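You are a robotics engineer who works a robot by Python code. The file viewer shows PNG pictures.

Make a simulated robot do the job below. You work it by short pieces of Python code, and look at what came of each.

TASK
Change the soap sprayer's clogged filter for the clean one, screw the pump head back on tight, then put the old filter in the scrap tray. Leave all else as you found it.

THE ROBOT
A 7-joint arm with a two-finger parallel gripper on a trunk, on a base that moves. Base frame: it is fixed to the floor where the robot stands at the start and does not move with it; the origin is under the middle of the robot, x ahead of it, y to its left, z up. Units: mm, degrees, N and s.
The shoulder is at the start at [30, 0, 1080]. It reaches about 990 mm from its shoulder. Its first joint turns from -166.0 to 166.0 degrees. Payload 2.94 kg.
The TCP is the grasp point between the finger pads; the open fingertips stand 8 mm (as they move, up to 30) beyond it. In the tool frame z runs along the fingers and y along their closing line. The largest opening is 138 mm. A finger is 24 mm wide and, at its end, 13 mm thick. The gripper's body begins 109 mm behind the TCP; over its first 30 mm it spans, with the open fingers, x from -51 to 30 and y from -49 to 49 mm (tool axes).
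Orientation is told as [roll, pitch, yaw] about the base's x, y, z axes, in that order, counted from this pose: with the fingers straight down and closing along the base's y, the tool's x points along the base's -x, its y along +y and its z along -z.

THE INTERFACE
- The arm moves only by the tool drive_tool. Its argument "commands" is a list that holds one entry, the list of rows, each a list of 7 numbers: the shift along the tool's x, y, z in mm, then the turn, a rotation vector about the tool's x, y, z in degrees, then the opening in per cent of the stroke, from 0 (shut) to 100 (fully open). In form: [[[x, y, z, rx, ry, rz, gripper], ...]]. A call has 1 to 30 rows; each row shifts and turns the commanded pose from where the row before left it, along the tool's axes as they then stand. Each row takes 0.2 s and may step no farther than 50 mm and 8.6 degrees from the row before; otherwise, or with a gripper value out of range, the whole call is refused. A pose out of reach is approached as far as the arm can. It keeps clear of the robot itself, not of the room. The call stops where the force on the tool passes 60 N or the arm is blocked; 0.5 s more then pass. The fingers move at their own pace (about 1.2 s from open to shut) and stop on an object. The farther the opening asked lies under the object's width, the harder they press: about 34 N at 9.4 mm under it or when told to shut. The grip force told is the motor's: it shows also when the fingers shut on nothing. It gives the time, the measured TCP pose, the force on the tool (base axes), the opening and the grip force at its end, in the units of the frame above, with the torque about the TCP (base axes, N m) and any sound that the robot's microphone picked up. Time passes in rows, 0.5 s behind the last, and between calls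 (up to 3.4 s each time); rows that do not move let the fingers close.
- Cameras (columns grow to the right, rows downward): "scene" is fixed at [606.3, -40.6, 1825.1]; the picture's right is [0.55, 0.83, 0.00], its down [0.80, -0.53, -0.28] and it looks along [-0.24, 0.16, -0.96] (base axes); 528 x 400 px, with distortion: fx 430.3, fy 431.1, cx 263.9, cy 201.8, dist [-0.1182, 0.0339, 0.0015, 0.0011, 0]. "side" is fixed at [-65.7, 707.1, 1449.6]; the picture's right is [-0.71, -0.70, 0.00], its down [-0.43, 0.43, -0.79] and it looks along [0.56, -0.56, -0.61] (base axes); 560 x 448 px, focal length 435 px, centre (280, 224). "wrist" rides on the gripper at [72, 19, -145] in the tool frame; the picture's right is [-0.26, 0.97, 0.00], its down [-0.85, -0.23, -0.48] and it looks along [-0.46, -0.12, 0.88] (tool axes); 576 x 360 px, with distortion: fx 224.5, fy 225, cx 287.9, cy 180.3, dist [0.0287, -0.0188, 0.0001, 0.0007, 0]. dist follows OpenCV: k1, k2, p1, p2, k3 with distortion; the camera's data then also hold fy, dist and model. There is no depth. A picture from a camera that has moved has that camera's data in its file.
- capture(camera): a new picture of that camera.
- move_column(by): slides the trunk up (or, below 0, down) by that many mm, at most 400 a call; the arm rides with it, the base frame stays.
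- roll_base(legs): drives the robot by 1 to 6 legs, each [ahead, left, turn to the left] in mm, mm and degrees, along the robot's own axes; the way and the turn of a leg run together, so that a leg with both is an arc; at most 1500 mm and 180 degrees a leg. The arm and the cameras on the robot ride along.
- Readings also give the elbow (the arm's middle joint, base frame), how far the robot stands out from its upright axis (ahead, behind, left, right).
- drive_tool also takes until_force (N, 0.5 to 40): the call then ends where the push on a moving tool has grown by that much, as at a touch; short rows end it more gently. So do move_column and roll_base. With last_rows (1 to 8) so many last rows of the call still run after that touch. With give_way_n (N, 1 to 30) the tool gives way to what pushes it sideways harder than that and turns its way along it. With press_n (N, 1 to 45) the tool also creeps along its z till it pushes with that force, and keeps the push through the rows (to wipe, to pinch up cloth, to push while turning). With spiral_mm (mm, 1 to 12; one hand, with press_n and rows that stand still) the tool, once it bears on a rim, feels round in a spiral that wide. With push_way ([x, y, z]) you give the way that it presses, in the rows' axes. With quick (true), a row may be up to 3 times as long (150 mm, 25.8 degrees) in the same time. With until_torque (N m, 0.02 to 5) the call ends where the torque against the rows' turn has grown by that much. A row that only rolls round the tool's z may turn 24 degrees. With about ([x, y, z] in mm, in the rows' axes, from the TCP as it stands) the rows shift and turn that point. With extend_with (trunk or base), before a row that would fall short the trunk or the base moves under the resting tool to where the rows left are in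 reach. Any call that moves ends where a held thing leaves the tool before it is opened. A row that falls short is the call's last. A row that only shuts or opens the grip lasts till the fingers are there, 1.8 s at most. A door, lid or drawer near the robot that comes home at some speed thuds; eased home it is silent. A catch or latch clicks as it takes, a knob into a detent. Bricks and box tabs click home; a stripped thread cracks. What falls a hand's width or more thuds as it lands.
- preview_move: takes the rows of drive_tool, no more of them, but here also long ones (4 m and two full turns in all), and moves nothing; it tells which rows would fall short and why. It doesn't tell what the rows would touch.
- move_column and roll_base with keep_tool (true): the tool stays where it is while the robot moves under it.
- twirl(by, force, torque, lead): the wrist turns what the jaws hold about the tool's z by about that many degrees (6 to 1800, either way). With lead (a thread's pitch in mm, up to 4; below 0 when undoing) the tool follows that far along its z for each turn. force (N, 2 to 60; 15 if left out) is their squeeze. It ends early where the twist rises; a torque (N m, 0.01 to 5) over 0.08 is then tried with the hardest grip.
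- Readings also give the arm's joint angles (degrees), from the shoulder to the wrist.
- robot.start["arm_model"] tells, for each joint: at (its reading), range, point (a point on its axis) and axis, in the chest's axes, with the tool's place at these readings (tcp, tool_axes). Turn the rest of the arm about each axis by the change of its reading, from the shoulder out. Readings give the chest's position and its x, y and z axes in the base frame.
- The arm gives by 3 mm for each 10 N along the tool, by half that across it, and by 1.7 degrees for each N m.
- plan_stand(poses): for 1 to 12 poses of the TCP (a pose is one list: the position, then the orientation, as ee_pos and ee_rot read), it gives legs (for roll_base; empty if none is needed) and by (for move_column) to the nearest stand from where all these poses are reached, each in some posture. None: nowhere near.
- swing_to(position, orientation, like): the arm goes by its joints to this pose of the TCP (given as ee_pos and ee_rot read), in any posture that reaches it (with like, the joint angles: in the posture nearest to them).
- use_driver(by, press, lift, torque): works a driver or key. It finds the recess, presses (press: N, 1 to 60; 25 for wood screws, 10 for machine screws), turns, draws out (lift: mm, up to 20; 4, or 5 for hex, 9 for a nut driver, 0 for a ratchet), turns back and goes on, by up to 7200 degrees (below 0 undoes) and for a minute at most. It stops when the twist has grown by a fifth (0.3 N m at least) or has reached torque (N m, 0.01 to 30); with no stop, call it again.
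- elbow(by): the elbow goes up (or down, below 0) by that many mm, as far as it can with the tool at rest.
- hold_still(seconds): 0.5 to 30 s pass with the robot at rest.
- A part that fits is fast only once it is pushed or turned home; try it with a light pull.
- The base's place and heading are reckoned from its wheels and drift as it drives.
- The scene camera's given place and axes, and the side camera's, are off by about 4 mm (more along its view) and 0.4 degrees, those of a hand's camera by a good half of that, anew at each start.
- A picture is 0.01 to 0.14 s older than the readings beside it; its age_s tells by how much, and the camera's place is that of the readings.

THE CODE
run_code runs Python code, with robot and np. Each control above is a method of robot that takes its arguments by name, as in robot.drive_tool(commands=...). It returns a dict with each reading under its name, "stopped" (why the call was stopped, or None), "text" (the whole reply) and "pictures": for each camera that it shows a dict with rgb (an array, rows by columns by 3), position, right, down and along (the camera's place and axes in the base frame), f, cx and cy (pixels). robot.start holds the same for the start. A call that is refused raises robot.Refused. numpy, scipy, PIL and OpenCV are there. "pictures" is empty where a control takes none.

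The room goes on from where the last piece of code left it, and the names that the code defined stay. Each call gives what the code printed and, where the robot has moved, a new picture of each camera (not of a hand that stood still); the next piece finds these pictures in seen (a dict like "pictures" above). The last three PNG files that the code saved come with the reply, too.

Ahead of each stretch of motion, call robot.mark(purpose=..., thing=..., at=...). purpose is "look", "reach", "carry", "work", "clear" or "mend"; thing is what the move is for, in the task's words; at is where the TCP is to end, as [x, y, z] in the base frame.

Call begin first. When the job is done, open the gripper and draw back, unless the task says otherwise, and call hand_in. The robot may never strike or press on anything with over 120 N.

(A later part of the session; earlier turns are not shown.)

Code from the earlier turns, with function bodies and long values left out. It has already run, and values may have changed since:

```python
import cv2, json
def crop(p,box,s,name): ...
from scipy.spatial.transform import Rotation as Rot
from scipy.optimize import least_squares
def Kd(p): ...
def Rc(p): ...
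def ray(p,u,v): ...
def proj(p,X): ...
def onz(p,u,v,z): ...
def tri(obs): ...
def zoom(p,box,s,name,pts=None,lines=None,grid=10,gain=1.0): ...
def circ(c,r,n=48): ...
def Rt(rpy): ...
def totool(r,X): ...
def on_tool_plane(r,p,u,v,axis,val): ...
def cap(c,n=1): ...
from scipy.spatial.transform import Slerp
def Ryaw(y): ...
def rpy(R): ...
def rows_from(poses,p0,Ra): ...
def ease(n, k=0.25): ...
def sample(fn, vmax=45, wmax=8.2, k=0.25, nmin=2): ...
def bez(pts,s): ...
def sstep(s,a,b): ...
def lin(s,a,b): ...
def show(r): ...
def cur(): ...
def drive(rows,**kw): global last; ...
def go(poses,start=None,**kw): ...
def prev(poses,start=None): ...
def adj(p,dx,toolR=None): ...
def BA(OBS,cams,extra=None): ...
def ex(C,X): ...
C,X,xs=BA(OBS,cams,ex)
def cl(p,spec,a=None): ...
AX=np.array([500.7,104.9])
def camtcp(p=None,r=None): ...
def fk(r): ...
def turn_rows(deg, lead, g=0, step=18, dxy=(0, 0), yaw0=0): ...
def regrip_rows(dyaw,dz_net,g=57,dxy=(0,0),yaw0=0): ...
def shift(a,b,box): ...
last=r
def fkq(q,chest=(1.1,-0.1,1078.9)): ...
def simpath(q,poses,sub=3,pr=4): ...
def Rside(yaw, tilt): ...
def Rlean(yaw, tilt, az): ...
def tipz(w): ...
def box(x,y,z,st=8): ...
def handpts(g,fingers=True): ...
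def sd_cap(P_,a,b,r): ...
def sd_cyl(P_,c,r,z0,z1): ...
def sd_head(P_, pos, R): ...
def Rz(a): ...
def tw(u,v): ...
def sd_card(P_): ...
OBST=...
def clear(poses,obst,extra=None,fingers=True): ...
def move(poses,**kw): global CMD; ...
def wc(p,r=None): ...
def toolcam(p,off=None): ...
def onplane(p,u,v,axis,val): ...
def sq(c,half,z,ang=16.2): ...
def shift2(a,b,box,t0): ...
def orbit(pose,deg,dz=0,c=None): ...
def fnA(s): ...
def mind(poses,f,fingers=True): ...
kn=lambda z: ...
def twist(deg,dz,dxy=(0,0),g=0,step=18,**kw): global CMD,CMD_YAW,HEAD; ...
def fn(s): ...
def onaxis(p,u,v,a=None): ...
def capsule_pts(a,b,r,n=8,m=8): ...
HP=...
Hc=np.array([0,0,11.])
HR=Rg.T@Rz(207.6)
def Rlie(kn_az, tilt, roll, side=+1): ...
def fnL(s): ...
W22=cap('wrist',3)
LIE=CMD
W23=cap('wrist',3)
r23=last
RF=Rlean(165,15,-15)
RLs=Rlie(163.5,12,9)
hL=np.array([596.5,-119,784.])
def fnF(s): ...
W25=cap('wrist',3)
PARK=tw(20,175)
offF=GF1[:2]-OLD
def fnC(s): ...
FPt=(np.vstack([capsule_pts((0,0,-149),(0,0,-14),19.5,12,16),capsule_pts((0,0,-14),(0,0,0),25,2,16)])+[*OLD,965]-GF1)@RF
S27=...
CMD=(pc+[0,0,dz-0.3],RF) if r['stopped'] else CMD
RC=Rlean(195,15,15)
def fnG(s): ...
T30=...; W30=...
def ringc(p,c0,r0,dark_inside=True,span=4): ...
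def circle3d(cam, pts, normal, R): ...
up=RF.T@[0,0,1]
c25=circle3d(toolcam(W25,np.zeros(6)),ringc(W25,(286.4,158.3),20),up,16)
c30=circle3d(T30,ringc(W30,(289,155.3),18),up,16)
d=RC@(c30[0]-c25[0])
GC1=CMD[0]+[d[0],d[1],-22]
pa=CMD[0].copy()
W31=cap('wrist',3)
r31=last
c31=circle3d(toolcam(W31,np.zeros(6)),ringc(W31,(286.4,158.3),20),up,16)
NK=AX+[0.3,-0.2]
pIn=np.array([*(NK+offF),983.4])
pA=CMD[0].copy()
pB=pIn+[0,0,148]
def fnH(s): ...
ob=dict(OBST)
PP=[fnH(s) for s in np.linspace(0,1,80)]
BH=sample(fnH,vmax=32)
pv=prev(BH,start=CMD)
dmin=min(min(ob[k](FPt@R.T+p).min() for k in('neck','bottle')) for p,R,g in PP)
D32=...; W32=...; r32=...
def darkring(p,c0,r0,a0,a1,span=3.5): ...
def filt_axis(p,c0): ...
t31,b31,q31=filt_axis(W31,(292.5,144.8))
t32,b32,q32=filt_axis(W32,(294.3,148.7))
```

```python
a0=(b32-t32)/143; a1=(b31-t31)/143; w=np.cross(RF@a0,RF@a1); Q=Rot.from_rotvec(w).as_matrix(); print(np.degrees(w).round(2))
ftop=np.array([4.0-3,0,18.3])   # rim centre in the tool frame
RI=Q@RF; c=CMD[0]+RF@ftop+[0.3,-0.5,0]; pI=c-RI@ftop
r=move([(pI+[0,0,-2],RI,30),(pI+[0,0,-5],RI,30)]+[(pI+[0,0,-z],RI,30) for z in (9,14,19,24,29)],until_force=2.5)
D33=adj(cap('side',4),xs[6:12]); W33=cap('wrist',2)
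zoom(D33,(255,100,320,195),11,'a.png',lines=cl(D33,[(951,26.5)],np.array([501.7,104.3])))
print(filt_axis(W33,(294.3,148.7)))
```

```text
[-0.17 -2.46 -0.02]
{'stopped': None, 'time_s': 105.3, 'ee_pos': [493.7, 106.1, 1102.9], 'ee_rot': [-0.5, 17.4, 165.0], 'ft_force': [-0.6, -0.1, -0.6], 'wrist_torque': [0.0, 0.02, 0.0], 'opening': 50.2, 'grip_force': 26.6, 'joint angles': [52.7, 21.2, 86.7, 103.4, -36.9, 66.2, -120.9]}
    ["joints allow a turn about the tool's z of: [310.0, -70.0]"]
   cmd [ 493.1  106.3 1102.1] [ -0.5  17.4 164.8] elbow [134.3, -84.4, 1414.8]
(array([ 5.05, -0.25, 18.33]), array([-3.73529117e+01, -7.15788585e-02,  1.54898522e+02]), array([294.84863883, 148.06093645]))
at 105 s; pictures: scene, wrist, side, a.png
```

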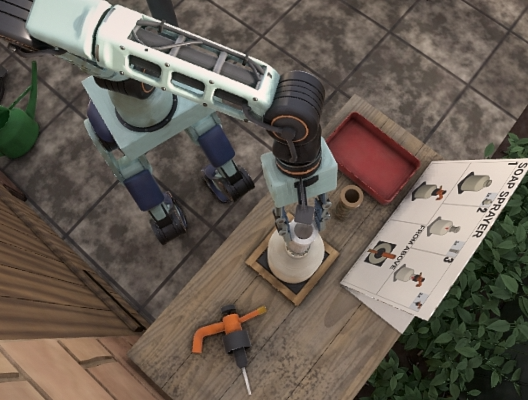

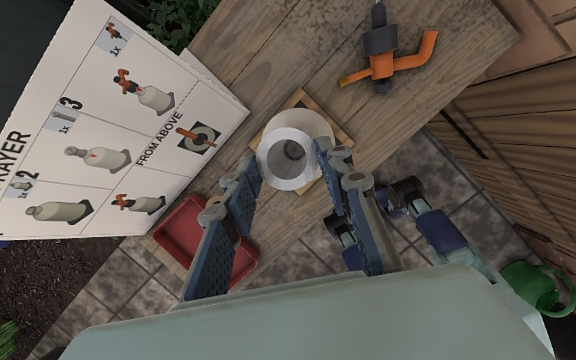

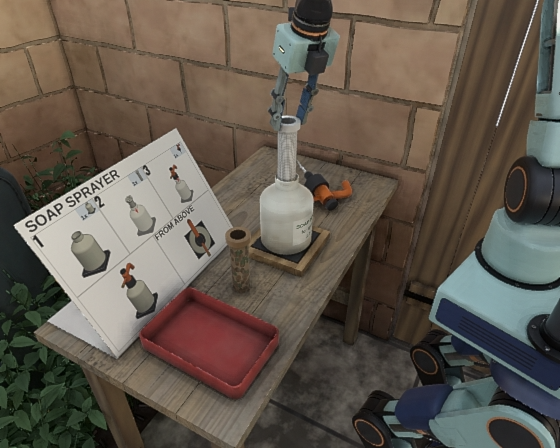

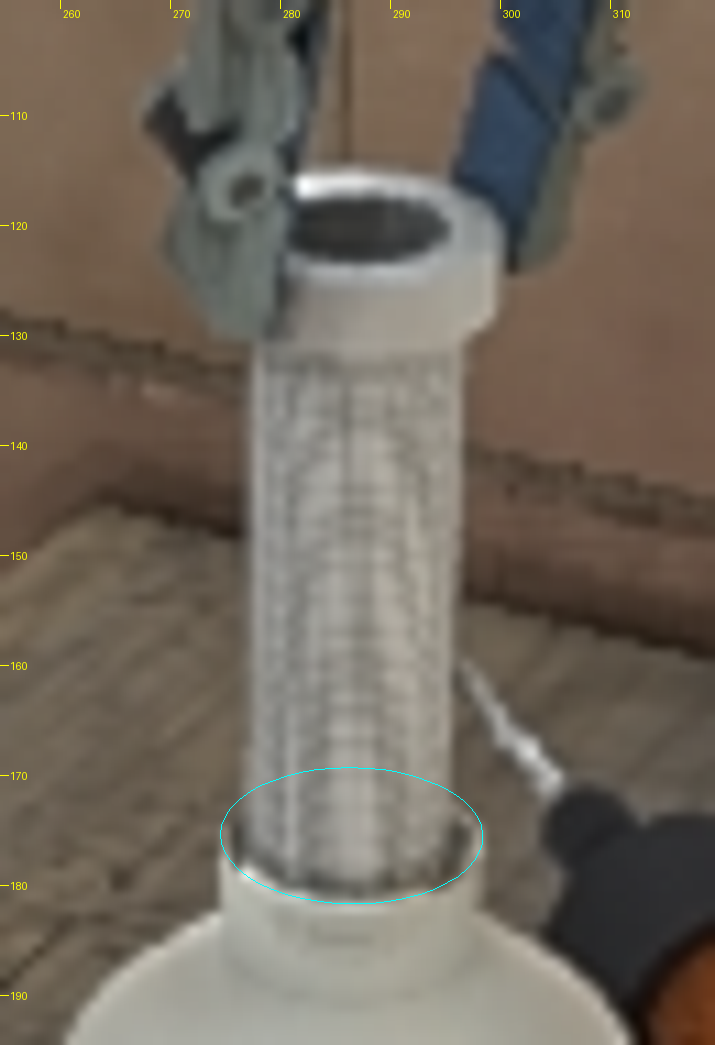

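```python
r=move(sample(lambda s:(pI+[0,0,-29-s*109],RI,30),vmax=20))
pc=CMD[0].copy(); z0=last['ee_pos'][2]
r=move([(pc+[0,0,-z],RI,30) for z in (3,6,8,10,12,14,15.5)],until_force=3)
dz=last['ee_pos'][2]-z0; print(dz)
if r['stopped']: CMD=(pc+[0,0,dz-0.4],RI)
D34=adj(cap('side',4),xs[6:12]); W34=cap('wrist',2)
zoom(D34,(255,140,320,200),15,'a.png',lines=cl(D34,[(965,25),(951,25)],np.array([501.7,104.3])))
print(filt_axis(W34,(294.3,148.7)))
```

```text
{'stopped': None, 'time_s': 107.1, 'ee_pos': [494.1, 107.3, 993.7], 'ee_rot': [-0.5, 17.4, 165.1], 'ft_force': [0.2, 1.1, -0.9], 'wrist_torque': [0.0, 0.0, 0.01], 'opening': 50.2, 'grip_force': 26.2, 'joint angles': [42.2, 25.9, 73.4, 114.8, -47.4, 52.6, -110.1]}
    ["joints allow a turn about the tool's z of: [310.0, -80.0]"]
   cmd [493.1 106.3 993.1] [ -0.5  17.4 164.8] elbow [175.7, -87.2, 1400.4]
{'stopped': "stopped in row 5: the force on the tool changed by as much as was asked; the commanded pose now lies on the row's line, as far along as the tool got", 'time_s': 108.6, 'ee_pos': [494.7, 105.5, 985.7], 'ee_rot': [-0.5, 17.4, 165.0], 'ft_force': [0.4, 0.1, 1.1], 'wrist_torque': [0.01, -0.01, 0.01], 'opening': 50.2, 'grip_force': 26.6, 'joint angles': [41.3, 26.3, 72.2, 115.6, -48.5, 51.5, -109.1]}
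    ["joints allow a turn about the tool's z of: [310.0, -80.0]", "stopped in row 5: the force on the tool changed by as much as was asked; the commanded pose now lies on the row's line, as far along as the tool got"]
   cmd [493.1 106.3 993.1] [ -0.5  17.4 164.8] elbow [177.1, -88.5, 1395.8]
-8.0
(array([ 5.06, -0.22, 18.32]), array([-3.73053136e+01, -1.28022762e-01,  1.54900276e+02]), array([294.80150087, 148.03950713]))
at 109 s; pictures: scene, wrist, side, a.png
```

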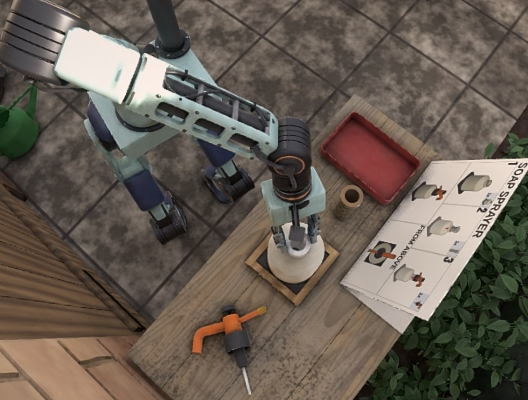

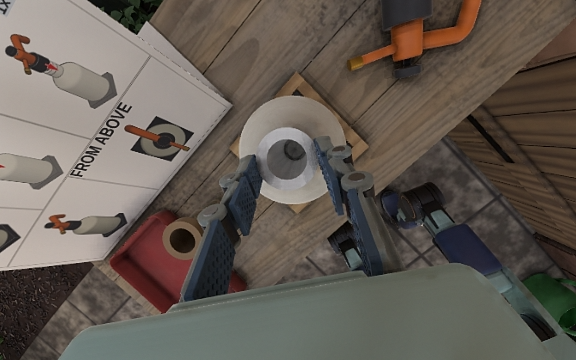

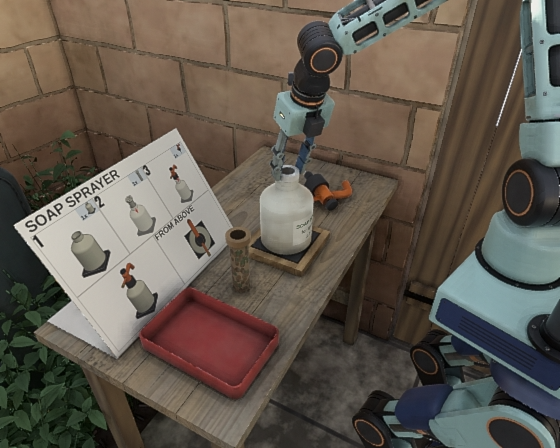

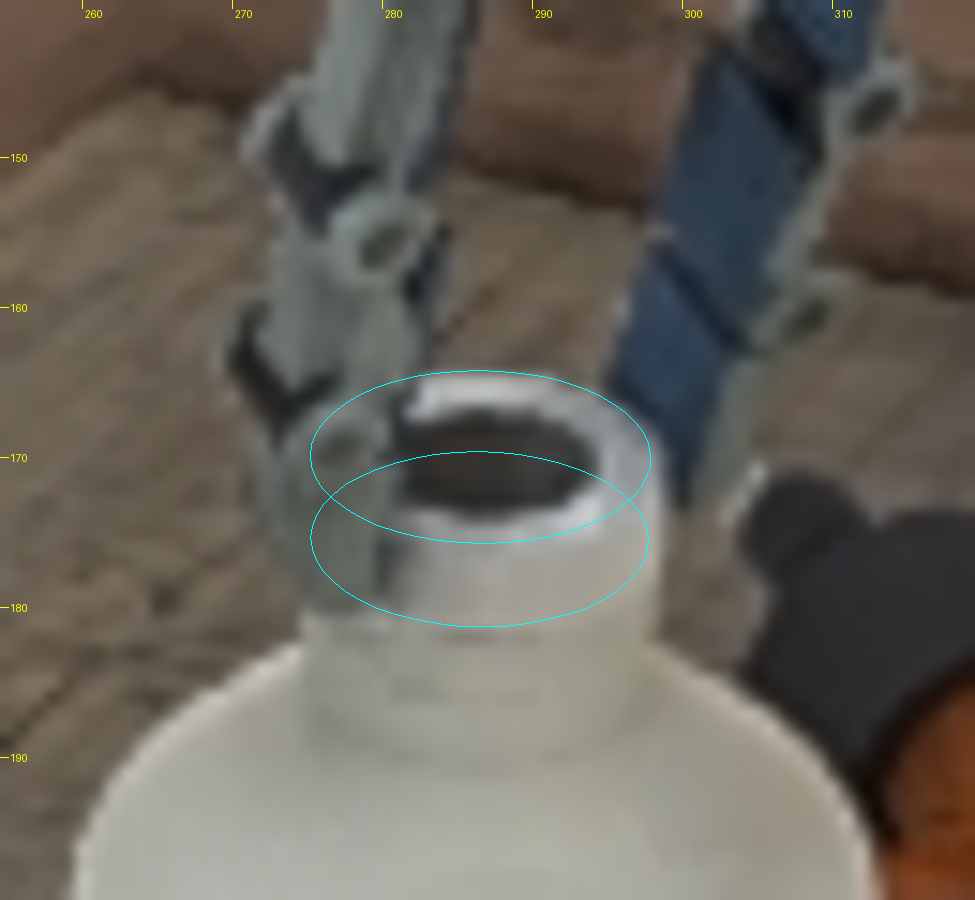

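```python
S34=adj(cap('scene',6),xs[:6])
def rot_head_lines(cam,pos,R):
    L=[]
    for z,rr in((-19.5,30.3),(19.5,30.3),(64,20),(73,17.5),(85,17.5),(-118,3.3),(-59,5),(-49,12)):
        L.append(proj(cam,circ([0,0,z],rr)@R.T+pos).tolist())
    L.append(proj(cam,np.array([[0,0,-118],[0,0,85]])@R.T+pos).tolist())
    L.append(proj(cam,np.array([[-88,0,54.5],[0,0,44],[0,0,52],[88,0,52],[106,0,-2]])@R.T+pos).tolist())
    return L
zoom(S34,(185,295,275,400),10,'a.png',gain=1.3)
zoom(W32,(325,0,435,105),9,'b.png',gain=1.3)
zoom(W31,(400,165,540,300),7,'c.png',gain=1.3)
```

```text
at 109 s; pictures: a.png, b.png, c.png
```

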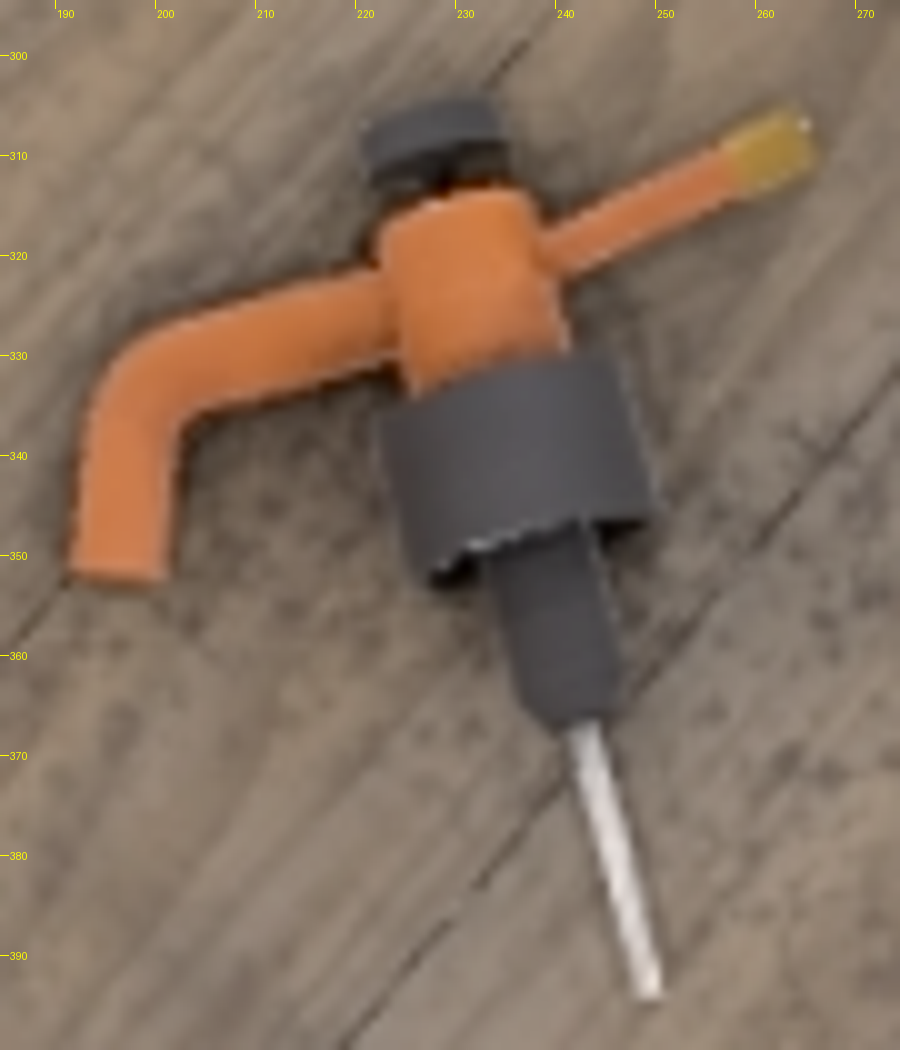

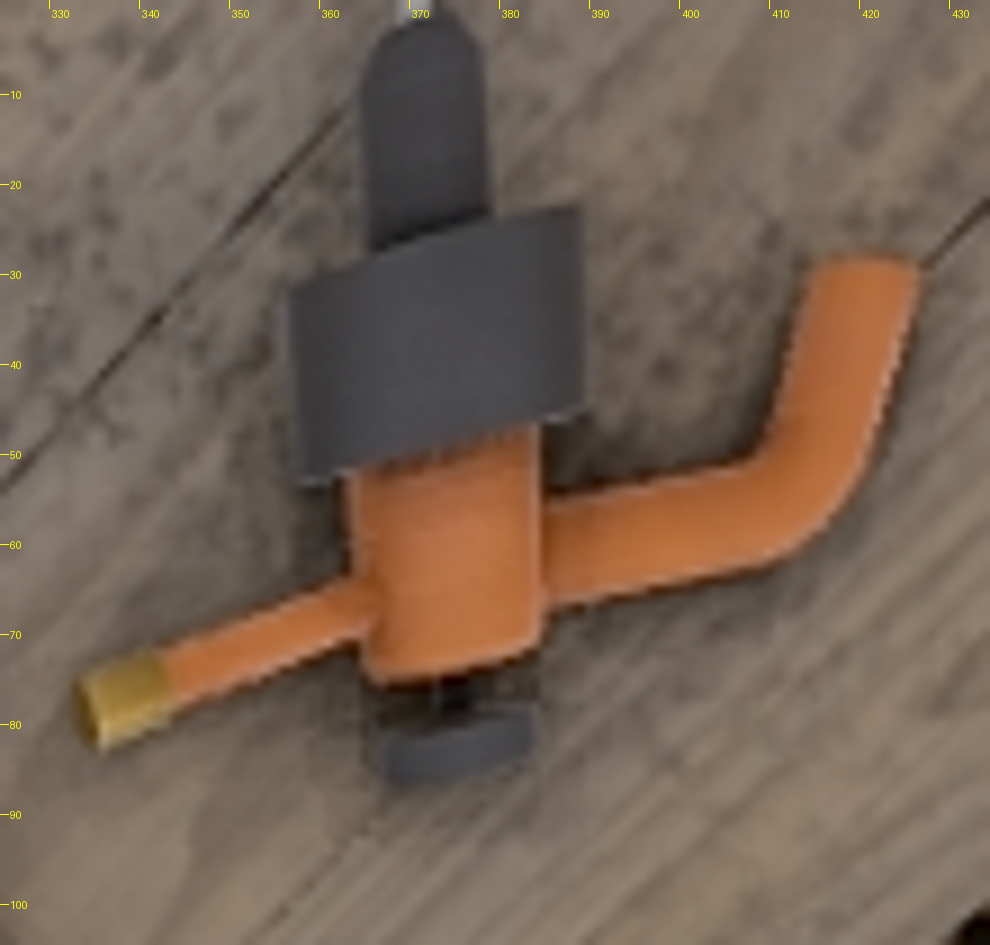

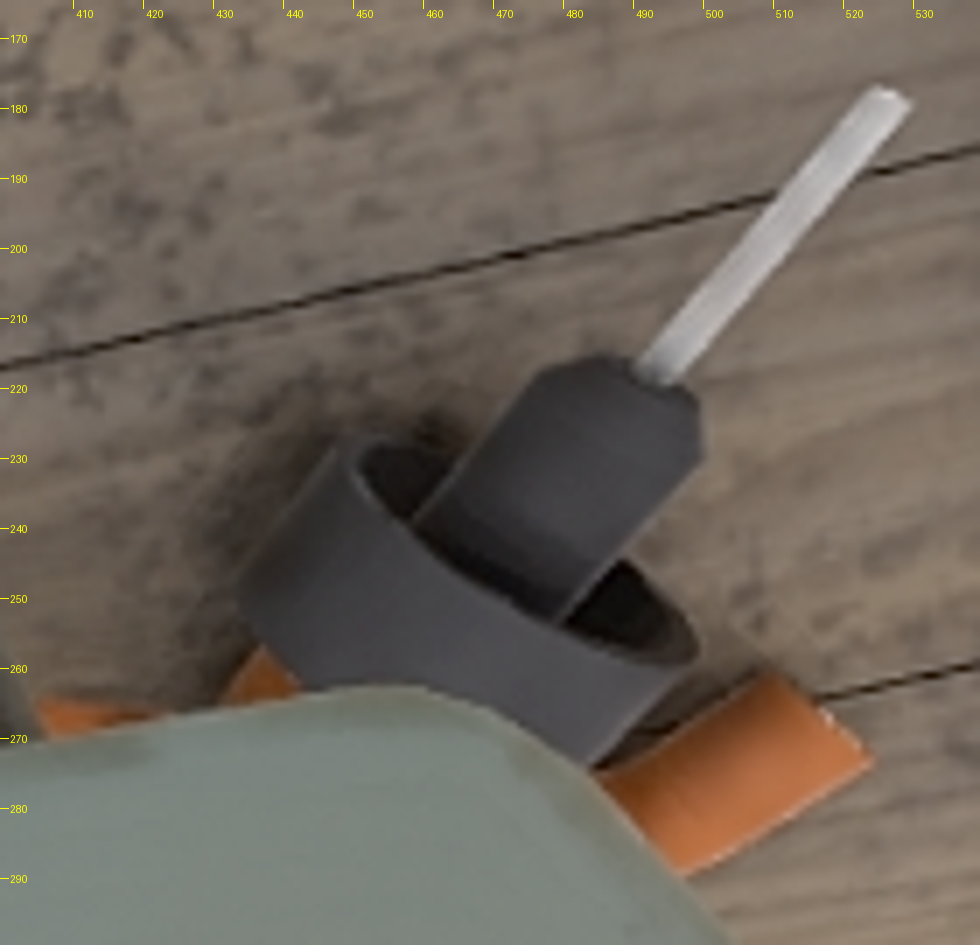

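```python
MO=np.array([-1.0,0.8,0.5,0,0,0])
def wc2(p,r): return adj(p,MO,Rt(r['ee_rot']))
V={'S':S34,'W31':wc2(W31,r31),'W32':wc2(W32,r32),'W23':wc2(W23,r23)}
KP={'tip':[0,0,-118],'root':[0,0,-59],'brass':[-79.6,0,53.6],'col':[0,0,0]}
O=[('tip','S',249.6,394),('tip','W31',526.5,178),('tip','W23',237,3.5),('root','S',243,366.8),('root','W31',494.7,218),('root','W23',263.5,97.5),('brass','S',261.5,309.8),('brass','W32',338.3,77),
   ('col','S',236,341.3),('col','W32',373,38),('col','W23',288,177.5),('hend','S',196.2,352),('hend','W32',420.7,28.7),('hend','W31',517.3,267),('hend','W23',419,148.5)]
def res(x):
    R=Rot.from_rotvec(x[3:6],degrees=True).as_matrix()@RLs; K=dict(KP); K['hend']=[x[6],0,x[7]]
    return np.concatenate([proj(V[c],x[:3]+R@np.array(K[k]))[0]-(u,v) for k,c,u,v in O])
s=least_squares(res,np.r_[hL,0,0,0,106,-2],loss='soft_l1'); print(s.x.round(1),s.fun.round(1).reshape(-1,2).tolist())
hpos=s.x[:3]; hR=Rot.from_rotvec(s.x[3:6],degrees=True).as_matrix()@RLs; HEND=np.array([s.x[6],0,s.x[7]])
print('knob az',np.degrees(np.arctan2(hR[1,2],hR[0,2])).round(1),'dip',np.degrees(np.arcsin(-hR[2,2])).round(1),'handle dip',np.degrees(np.arcsin(-hR[2,0])).round(1),'lowest',(HP@hR.T+hpos)[:,2].min().round(1))
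# same keypoints in the held state (W22), in the tool frame
T22=toolcam(W22,MO)
O2=[('tip',249.5,10.5),('root',267.3,89.5),('col',285.3,166.5),('hend',418,142.5)]
def res2(x,O2=O2,T=T22):
    R=Rot.from_rotvec(x[3:6],degrees=True).as_matrix()@HR; K=dict(KP); K['hend']=HEND
    return np.r_[np.concatenate([proj(T,x[:3]+R@np.array(K[k]))[0]-(u,v) for k,u,v in O2]),(x[:3]-Hc)/3,x[3:6]/1.5]
s2=least_squares(res2,np.r_[Hc,0,0,0]); print(s2.x.round(1),s2.fun.round(1))
zoom(V['W23'],(150,0,450,300),4,'a.png',lines=rot_head_lines(V['W23'],hpos,hR),gain=1.5)
zoom(T22,(150,0,450,300),4,'b.png',lines=rot_head_lines(T22,Hc,HR),gain=1.5)
```

```text
[ 5.934e+02 -1.182e+02  7.852e+02  2.200e+00  1.400e+00 -4.000e-01
  9.930e+01  6.200e+00] [[0.0, -0.2], [0.6, -0.2], [-0.0, 0.2], [-0.3, 0.5], [-1.0, 0.4], [0.4, -0.5], [0.3, -1.0], [0.3, 0.9], [0.1, 0.5], [0.8, 0.4], [-0.9, -0.3], [0.4, 0.0], [0.4, 1.7], [0.0, 0.3], [-0.1, -0.5]]
knob az 162.7 dip 10.1 handle dip 10.6 lowest 749.6
[ 1.8 -0.5 11.7 -0.3 -0.6  0.2] [-0.6 -0.   0.3  0.2  0.3 -0.4  0.   0.4  0.6 -0.2  0.2 -0.2 -0.4  0.1]
at 109 s; pictures: a.png, b.png
```

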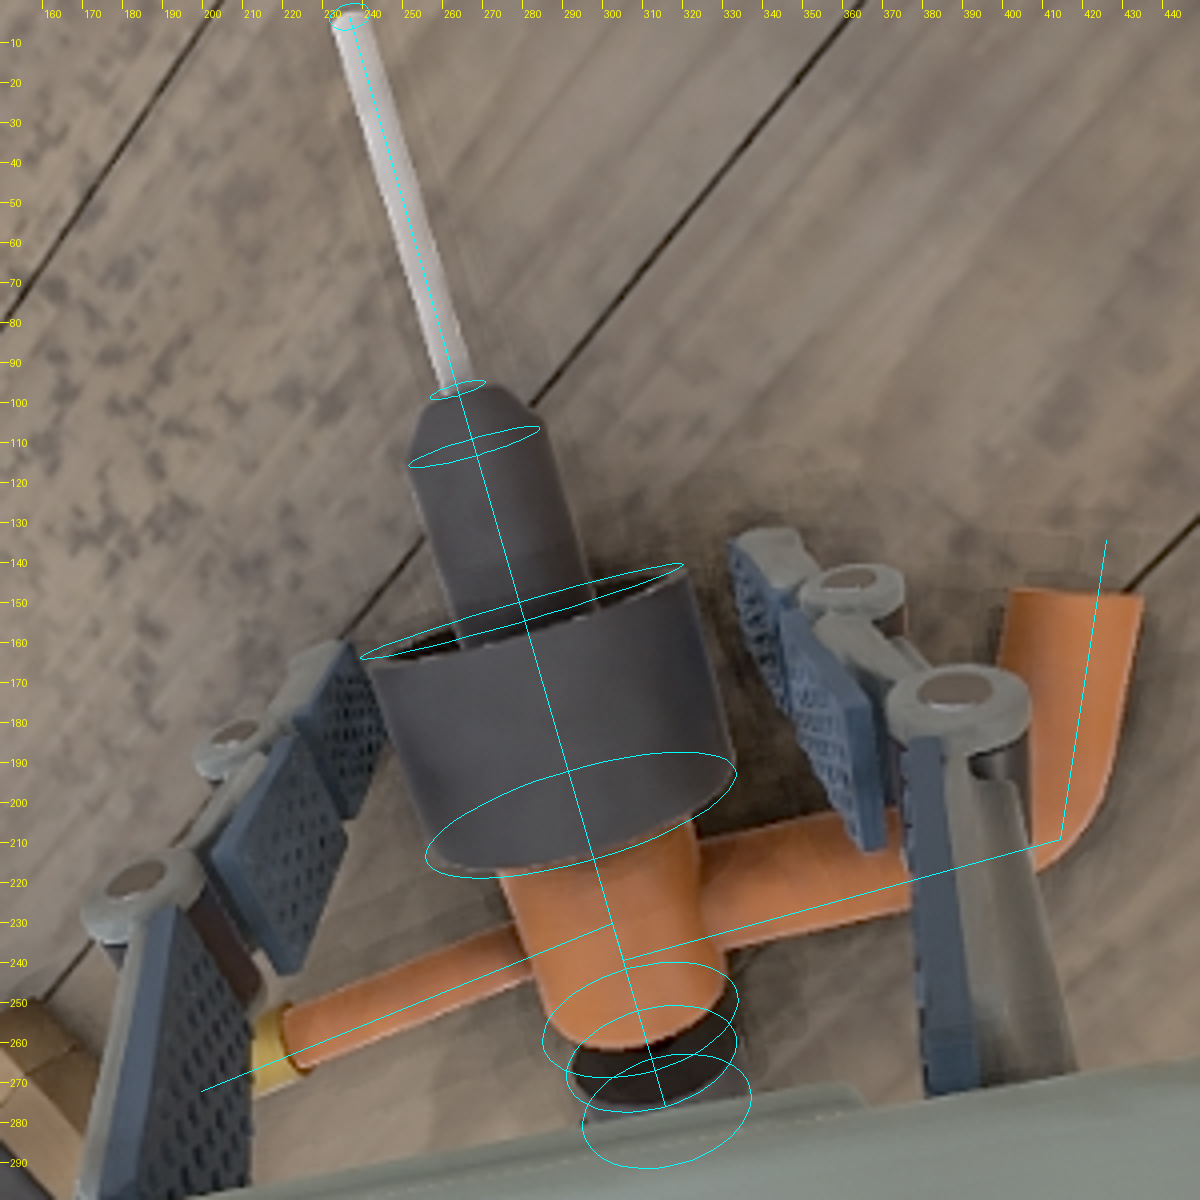

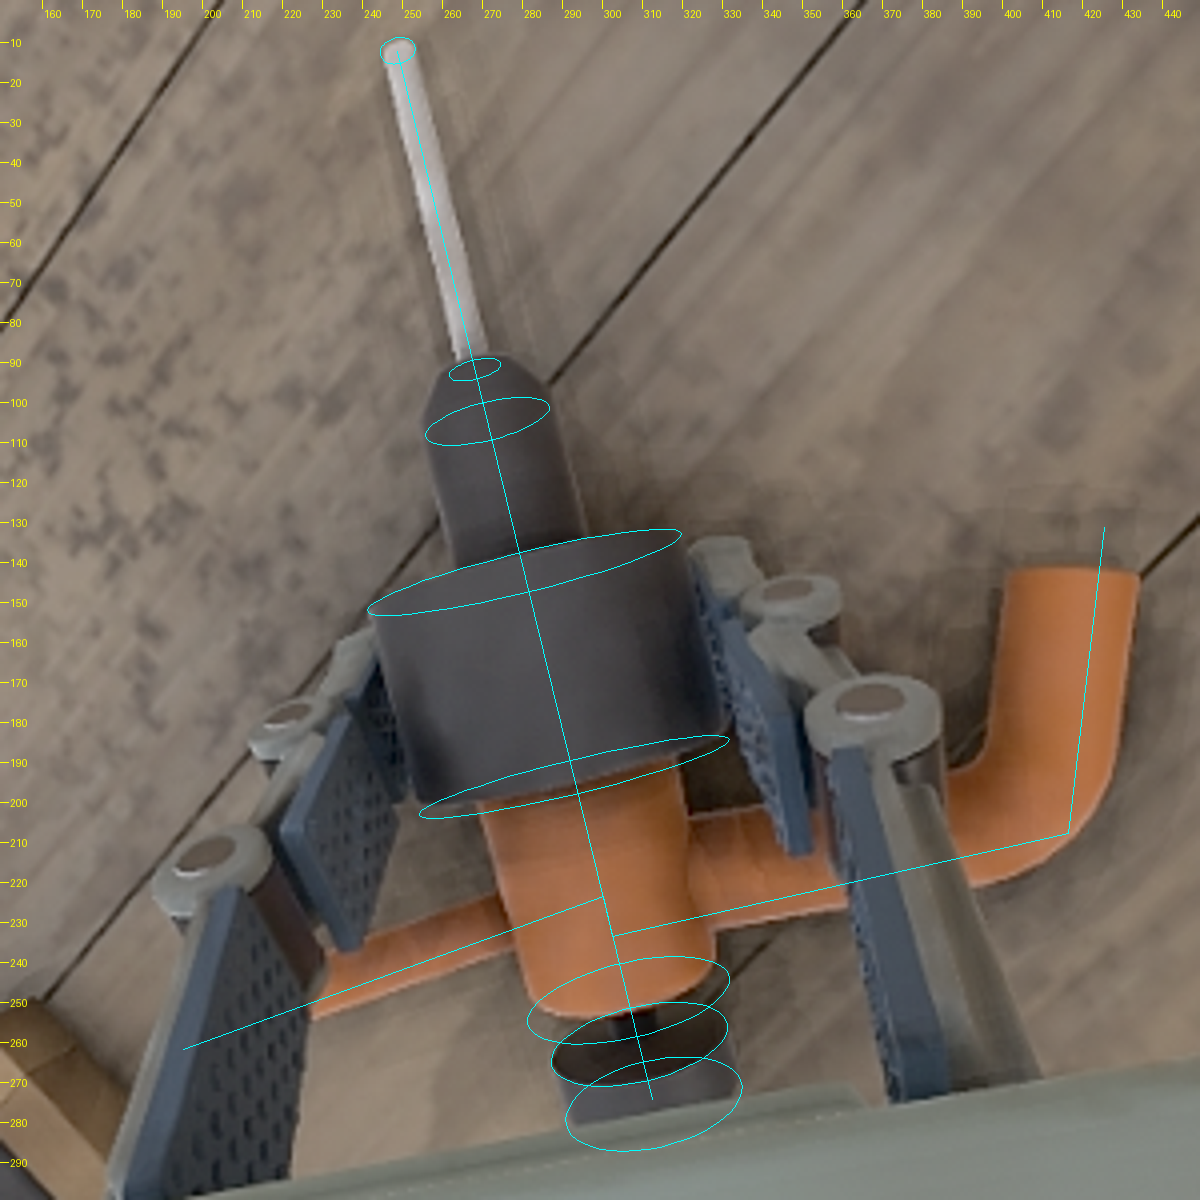

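```python
# the lying head and the held head, both as seen from the release pose; carry the difference onto that commanded pose
cam23=V['W23']; Rtool23=Rc(cam23).T@np.linalg.inv(Rc(T22).T); U,_,Vt=np.linalg.svd(Rtool23); Rtool23=U@Vt
ptool23=cam23['position']-Rtool23@T22['position']
hp_t=Rtool23.T@(hpos-ptool23); hR_t=Rtool23.T@hR
Hc_m=s2.x[:3]; HR_m=Rot.from_rotvec(s2.x[3:6],degrees=True).as_matrix()@HR
dR=hR_t@HR_m.T; dp=hp_t-dR@Hc_m; print(dp.round(1),Rot.from_matrix(dR).as_rotvec(degrees=True).round(1))
RH=LIE[1]@dR; GH=LIE[0]+LIE[1]@dp; print(GH.round(1),rpy(RH).round(1))
pA,RA=CMD; PH=GH-30*RH[:,2]
sl=Slerp([0,1],Rot.from_matrix([RA,RH]))
def fnJ(s): return (bez([pA,pA+[-5,0,85],pA+[0,-60,110],PH+[-75,0,290],PH-110*RH[:,2],PH],s),sl(sstep(s,.2,.85)).as_matrix(),50+7*sstep(s,.2,.6))
ob=dict(OBST); ob.pop('clean'); ob['neck']=lambda P_:sd_cyl(P_,AX,26.5,900,965); ob['old']=lambda P_:sd_cyl(P_,PARK,25,750,899); ob['head']=lambda P_:sd_head(P_,hpos,hR)
PP=[fnJ(s) for s in np.linspace(0,1,100)]; clear(PP,ob); clear([(PH+(GH-PH)*s,RH,56) for s in np.linspace(0,1,8)],ob); clear([(GH,RH,44)],ob)
BJ=sample(fnJ,vmax=36); print(len(BJ)); simpath(last['joint angles'],BJ+[(GH,RH,0)],pr=3); pv=prev(BJ+[(GH,RH,0)],start=CMD)
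if 'every row' in pv['text'] and mind(PP,ob['neck'])>6 and mind(PP,ob['bottle'])>20 and mind(PP,ob['head'])>7:
    robot.mark(purpose='clear',thing='clean filter',at=pA.round().tolist())
    r=move([(pA,RA,50)])
    robot.mark(purpose='reach',thing='pump head',at=GH.round().tolist())
    r=move(BJ)
    W35=cap('wrist',3); r35=last; D35=adj(cap('side',5),xs[6:12]); S35=adj(cap('scene',5),xs[:6])
    T35=toolcam(W35,MO)
    zoom(T35,(150,0,450,300),4,'a.png',lines=rot_head_lines(T35,Hc_m+[0,0,30],HR_m),gain=1.5)
    zoom(D35,(255,140,320,200),15,'b.png',lines=cl(D35,[(965,25),(951,25)],np.array([501.7,104.3])))
```

```text
[-7.5  0.2 -7.2] [ 2.4  8.9 -0.9]
[ 585.5 -116.6  792. ] [ -7.6  35.4 159.7]
clear {'bottle': (30.8, 0), 'neck': (7.7, 1), 'card': (183.0, 0), 'table': (33.6, 99), 'wall': (151.3, 99), 'old': (118.6, 0), 'head': (10.4, 99)}
clear {'bottle': (88.3, 0), 'neck': (125.3, 0), 'card': (222.5, 7), 'table': (9.2, 7), 'wall': (144.8, 7), 'old': (296.3, 7), 'head': (8.7, 6)}
clear {'bottle': (90.6, 0), 'neck': (126.0, 0), 'card': (230.1, 0), 'table': (8.1, 0), 'wall': (151.2, 0), 'old': (296.3, 0), 'head': (0.5, 0)}
16
0 [493. 106. 994.] [  43.   25.   74.  115.  -47.   53. -110.] elbow [ 173.  -86. 1400.] wrist [ 413.  125. 1254.]
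3 [ 491.   65. 1058.] [  61.   21.   87.  112.  -38.   57. -123.] elbow [ 124.  -95. 1415.] wrist [ 410.   84. 1317.]
6 [ 498.  -34. 1045.] [  88.   22.   99.  122.  -45.   42. -128.] elbow [  68. -128. 1415.] wrist [ 375.  -14. 1288.]
9 [514. -92. 962.] [  72.   18.   66.  132.  -69.   14. -111.] elbow [  98. -107. 1418.] wrist [ 360.  -72. 1186.]
12 [ 543. -111.  864.] [  53.   34.   45.  130. -129.   19.  -58.] elbow [ 183. -164. 1364.] wrist [ 384.  -90. 1084.]
15 [ 568. -114.  816.] [  52.   46.   44.  124. -134.   26.  -59.] elbow [ 220. -201. 1313.] wrist [ 409.  -94. 1036.]
16 [ 585. -117.  792.] [  50.   51.   43.  120. -135.   27.  -60.] elbow [ 239. -211. 1286.] wrist [ 427.  -96. 1012.]
every row is in reach
{'stopped': None, 'time_s': 109.3, 'ee_pos': [494.7, 105.5, 985.7], 'ee_rot': [-0.4, 17.4, 165.1], 'ft_force': [0.9, 0.4, 0.2], 'wrist_torque': [0.0, 0.03, 0.0], 'opening': 69.0, 'grip_force': 0.0, 'joint angles': [41.3, 26.3, 72.2, 115.6, -48.5, 51.5, -109.1]}
    ['mean force: [-0.02, 0.12, 0.05]', "joints allow a turn about the tool's z of: [310.0, -80.0]"]
   cmd [493.1 106.3 984.7] [ -0.5  17.4 164.8] elbow [177.1, -88.5, 1395.8]
{'stopped': None, 'time_s': 112.9, 'ee_pos': [568.1, -115.2, 815.9], 'ee_rot': [-7.2, 35.4, 160.1], 'ft_force': [-0.3, 0.6, -0.4], 'wrist_torque': [0.01, -0.03, 0.0], 'opening': 78.0, 'grip_force': 0.0, 'joint angles': [57.2, 50.5, 51.5, 124.0, -128.3, 30.6, -68.9]}
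    ["joints allow a turn about the tool's z of: [290.0, -150.0]"]
   cmd [ 568.  -114.4  816.2] [ -7.6  35.4 159.7] elbow [211.3, -232.2, 1287.6]
at 113 s; pictures: scene, wrist, side, a.png, b.png
```

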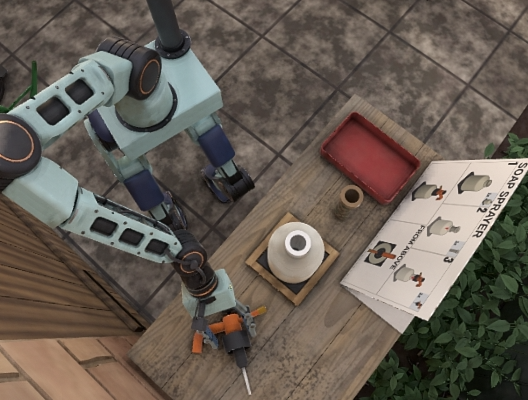

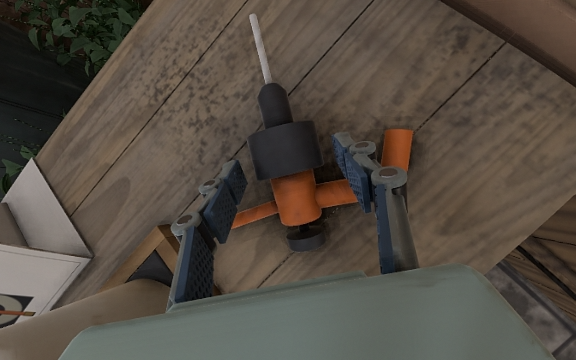

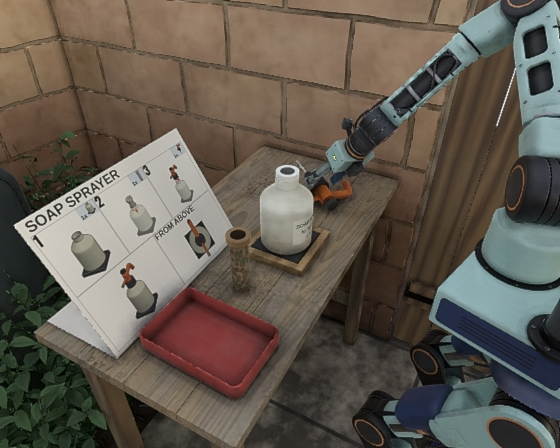

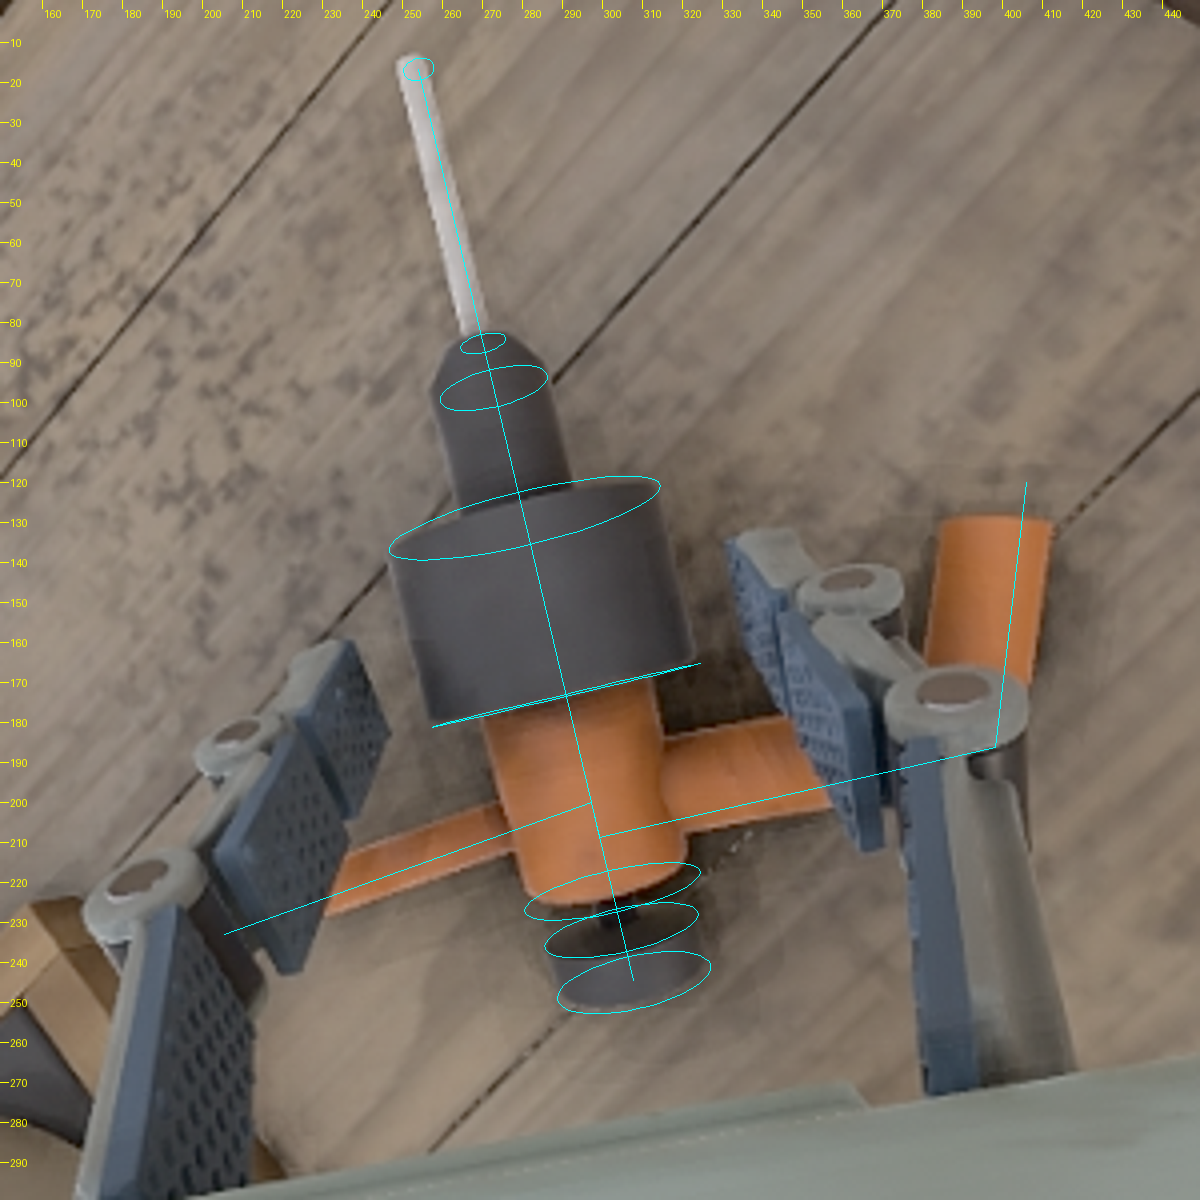

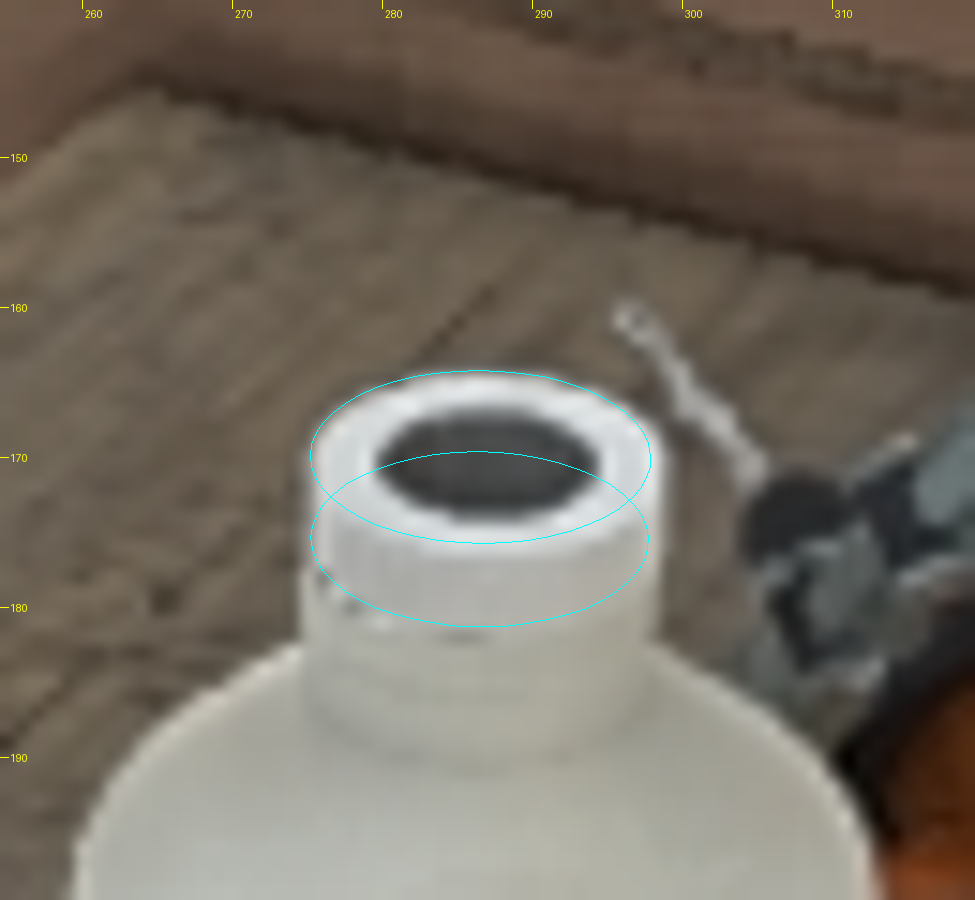

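```python
GH1=GH-0.6*RH[:,1]+0.4*RH[:,0]; pa=CMD[0].copy()
r=move(sample(lambda s:(pa+(GH1-pa)*s,RH,57-3*s),vmax=11)+[(GH1,RH,46),(GH1,RH,0)])
W36=cap('wrist',3); r36=last
T36=toolcam(W36,MO)
zoom(T36,(150,0,450,300),4,'a.png',lines=rot_head_lines(T36,Hc_m,HR_m),gain=1.5)
for nm,b in (('tip',(240,4,260,24)),('root',(252,80,290,105)),('collar top',(255,185,325,206)),('hend',(395,135,440,160)),('knob',(285,252,335,275))):
    print(nm,shift2(W22,W36,b,(0,0)))
```

```text
{'stopped': None, 'time_s': 115.3, 'ee_pos': [586.9, -116.5, 794.2], 'ee_rot': [-7.4, 35.4, 159.9], 'ft_force': [0.2, -0.4, 0.1], 'wrist_torque': [0.0, -0.01, 0.01], 'opening': 60.2, 'grip_force': 33.4, 'joint angles': [55.3, 55.5, 50.2, 120.0, -129.9, 31.7, -69.9]}
    ['mean force: [0.08, 0.21, -0.18]', "joints allow a turn about the tool's z of: [290.0, -150.0]"]
   cmd [ 586.  -116.2  792.3] [ -7.6  35.4 159.7] elbow [229.8, -238.8, 1261.4]
tip [-0.75 -0.71]
root [-0.27 -0.38]
collar top [ 0.06 -0.82]
hend [-0.1  -1.07]
knob [ 0.44 -2.41]
at 115 s; pictures: scene, wrist, side, a.png
```

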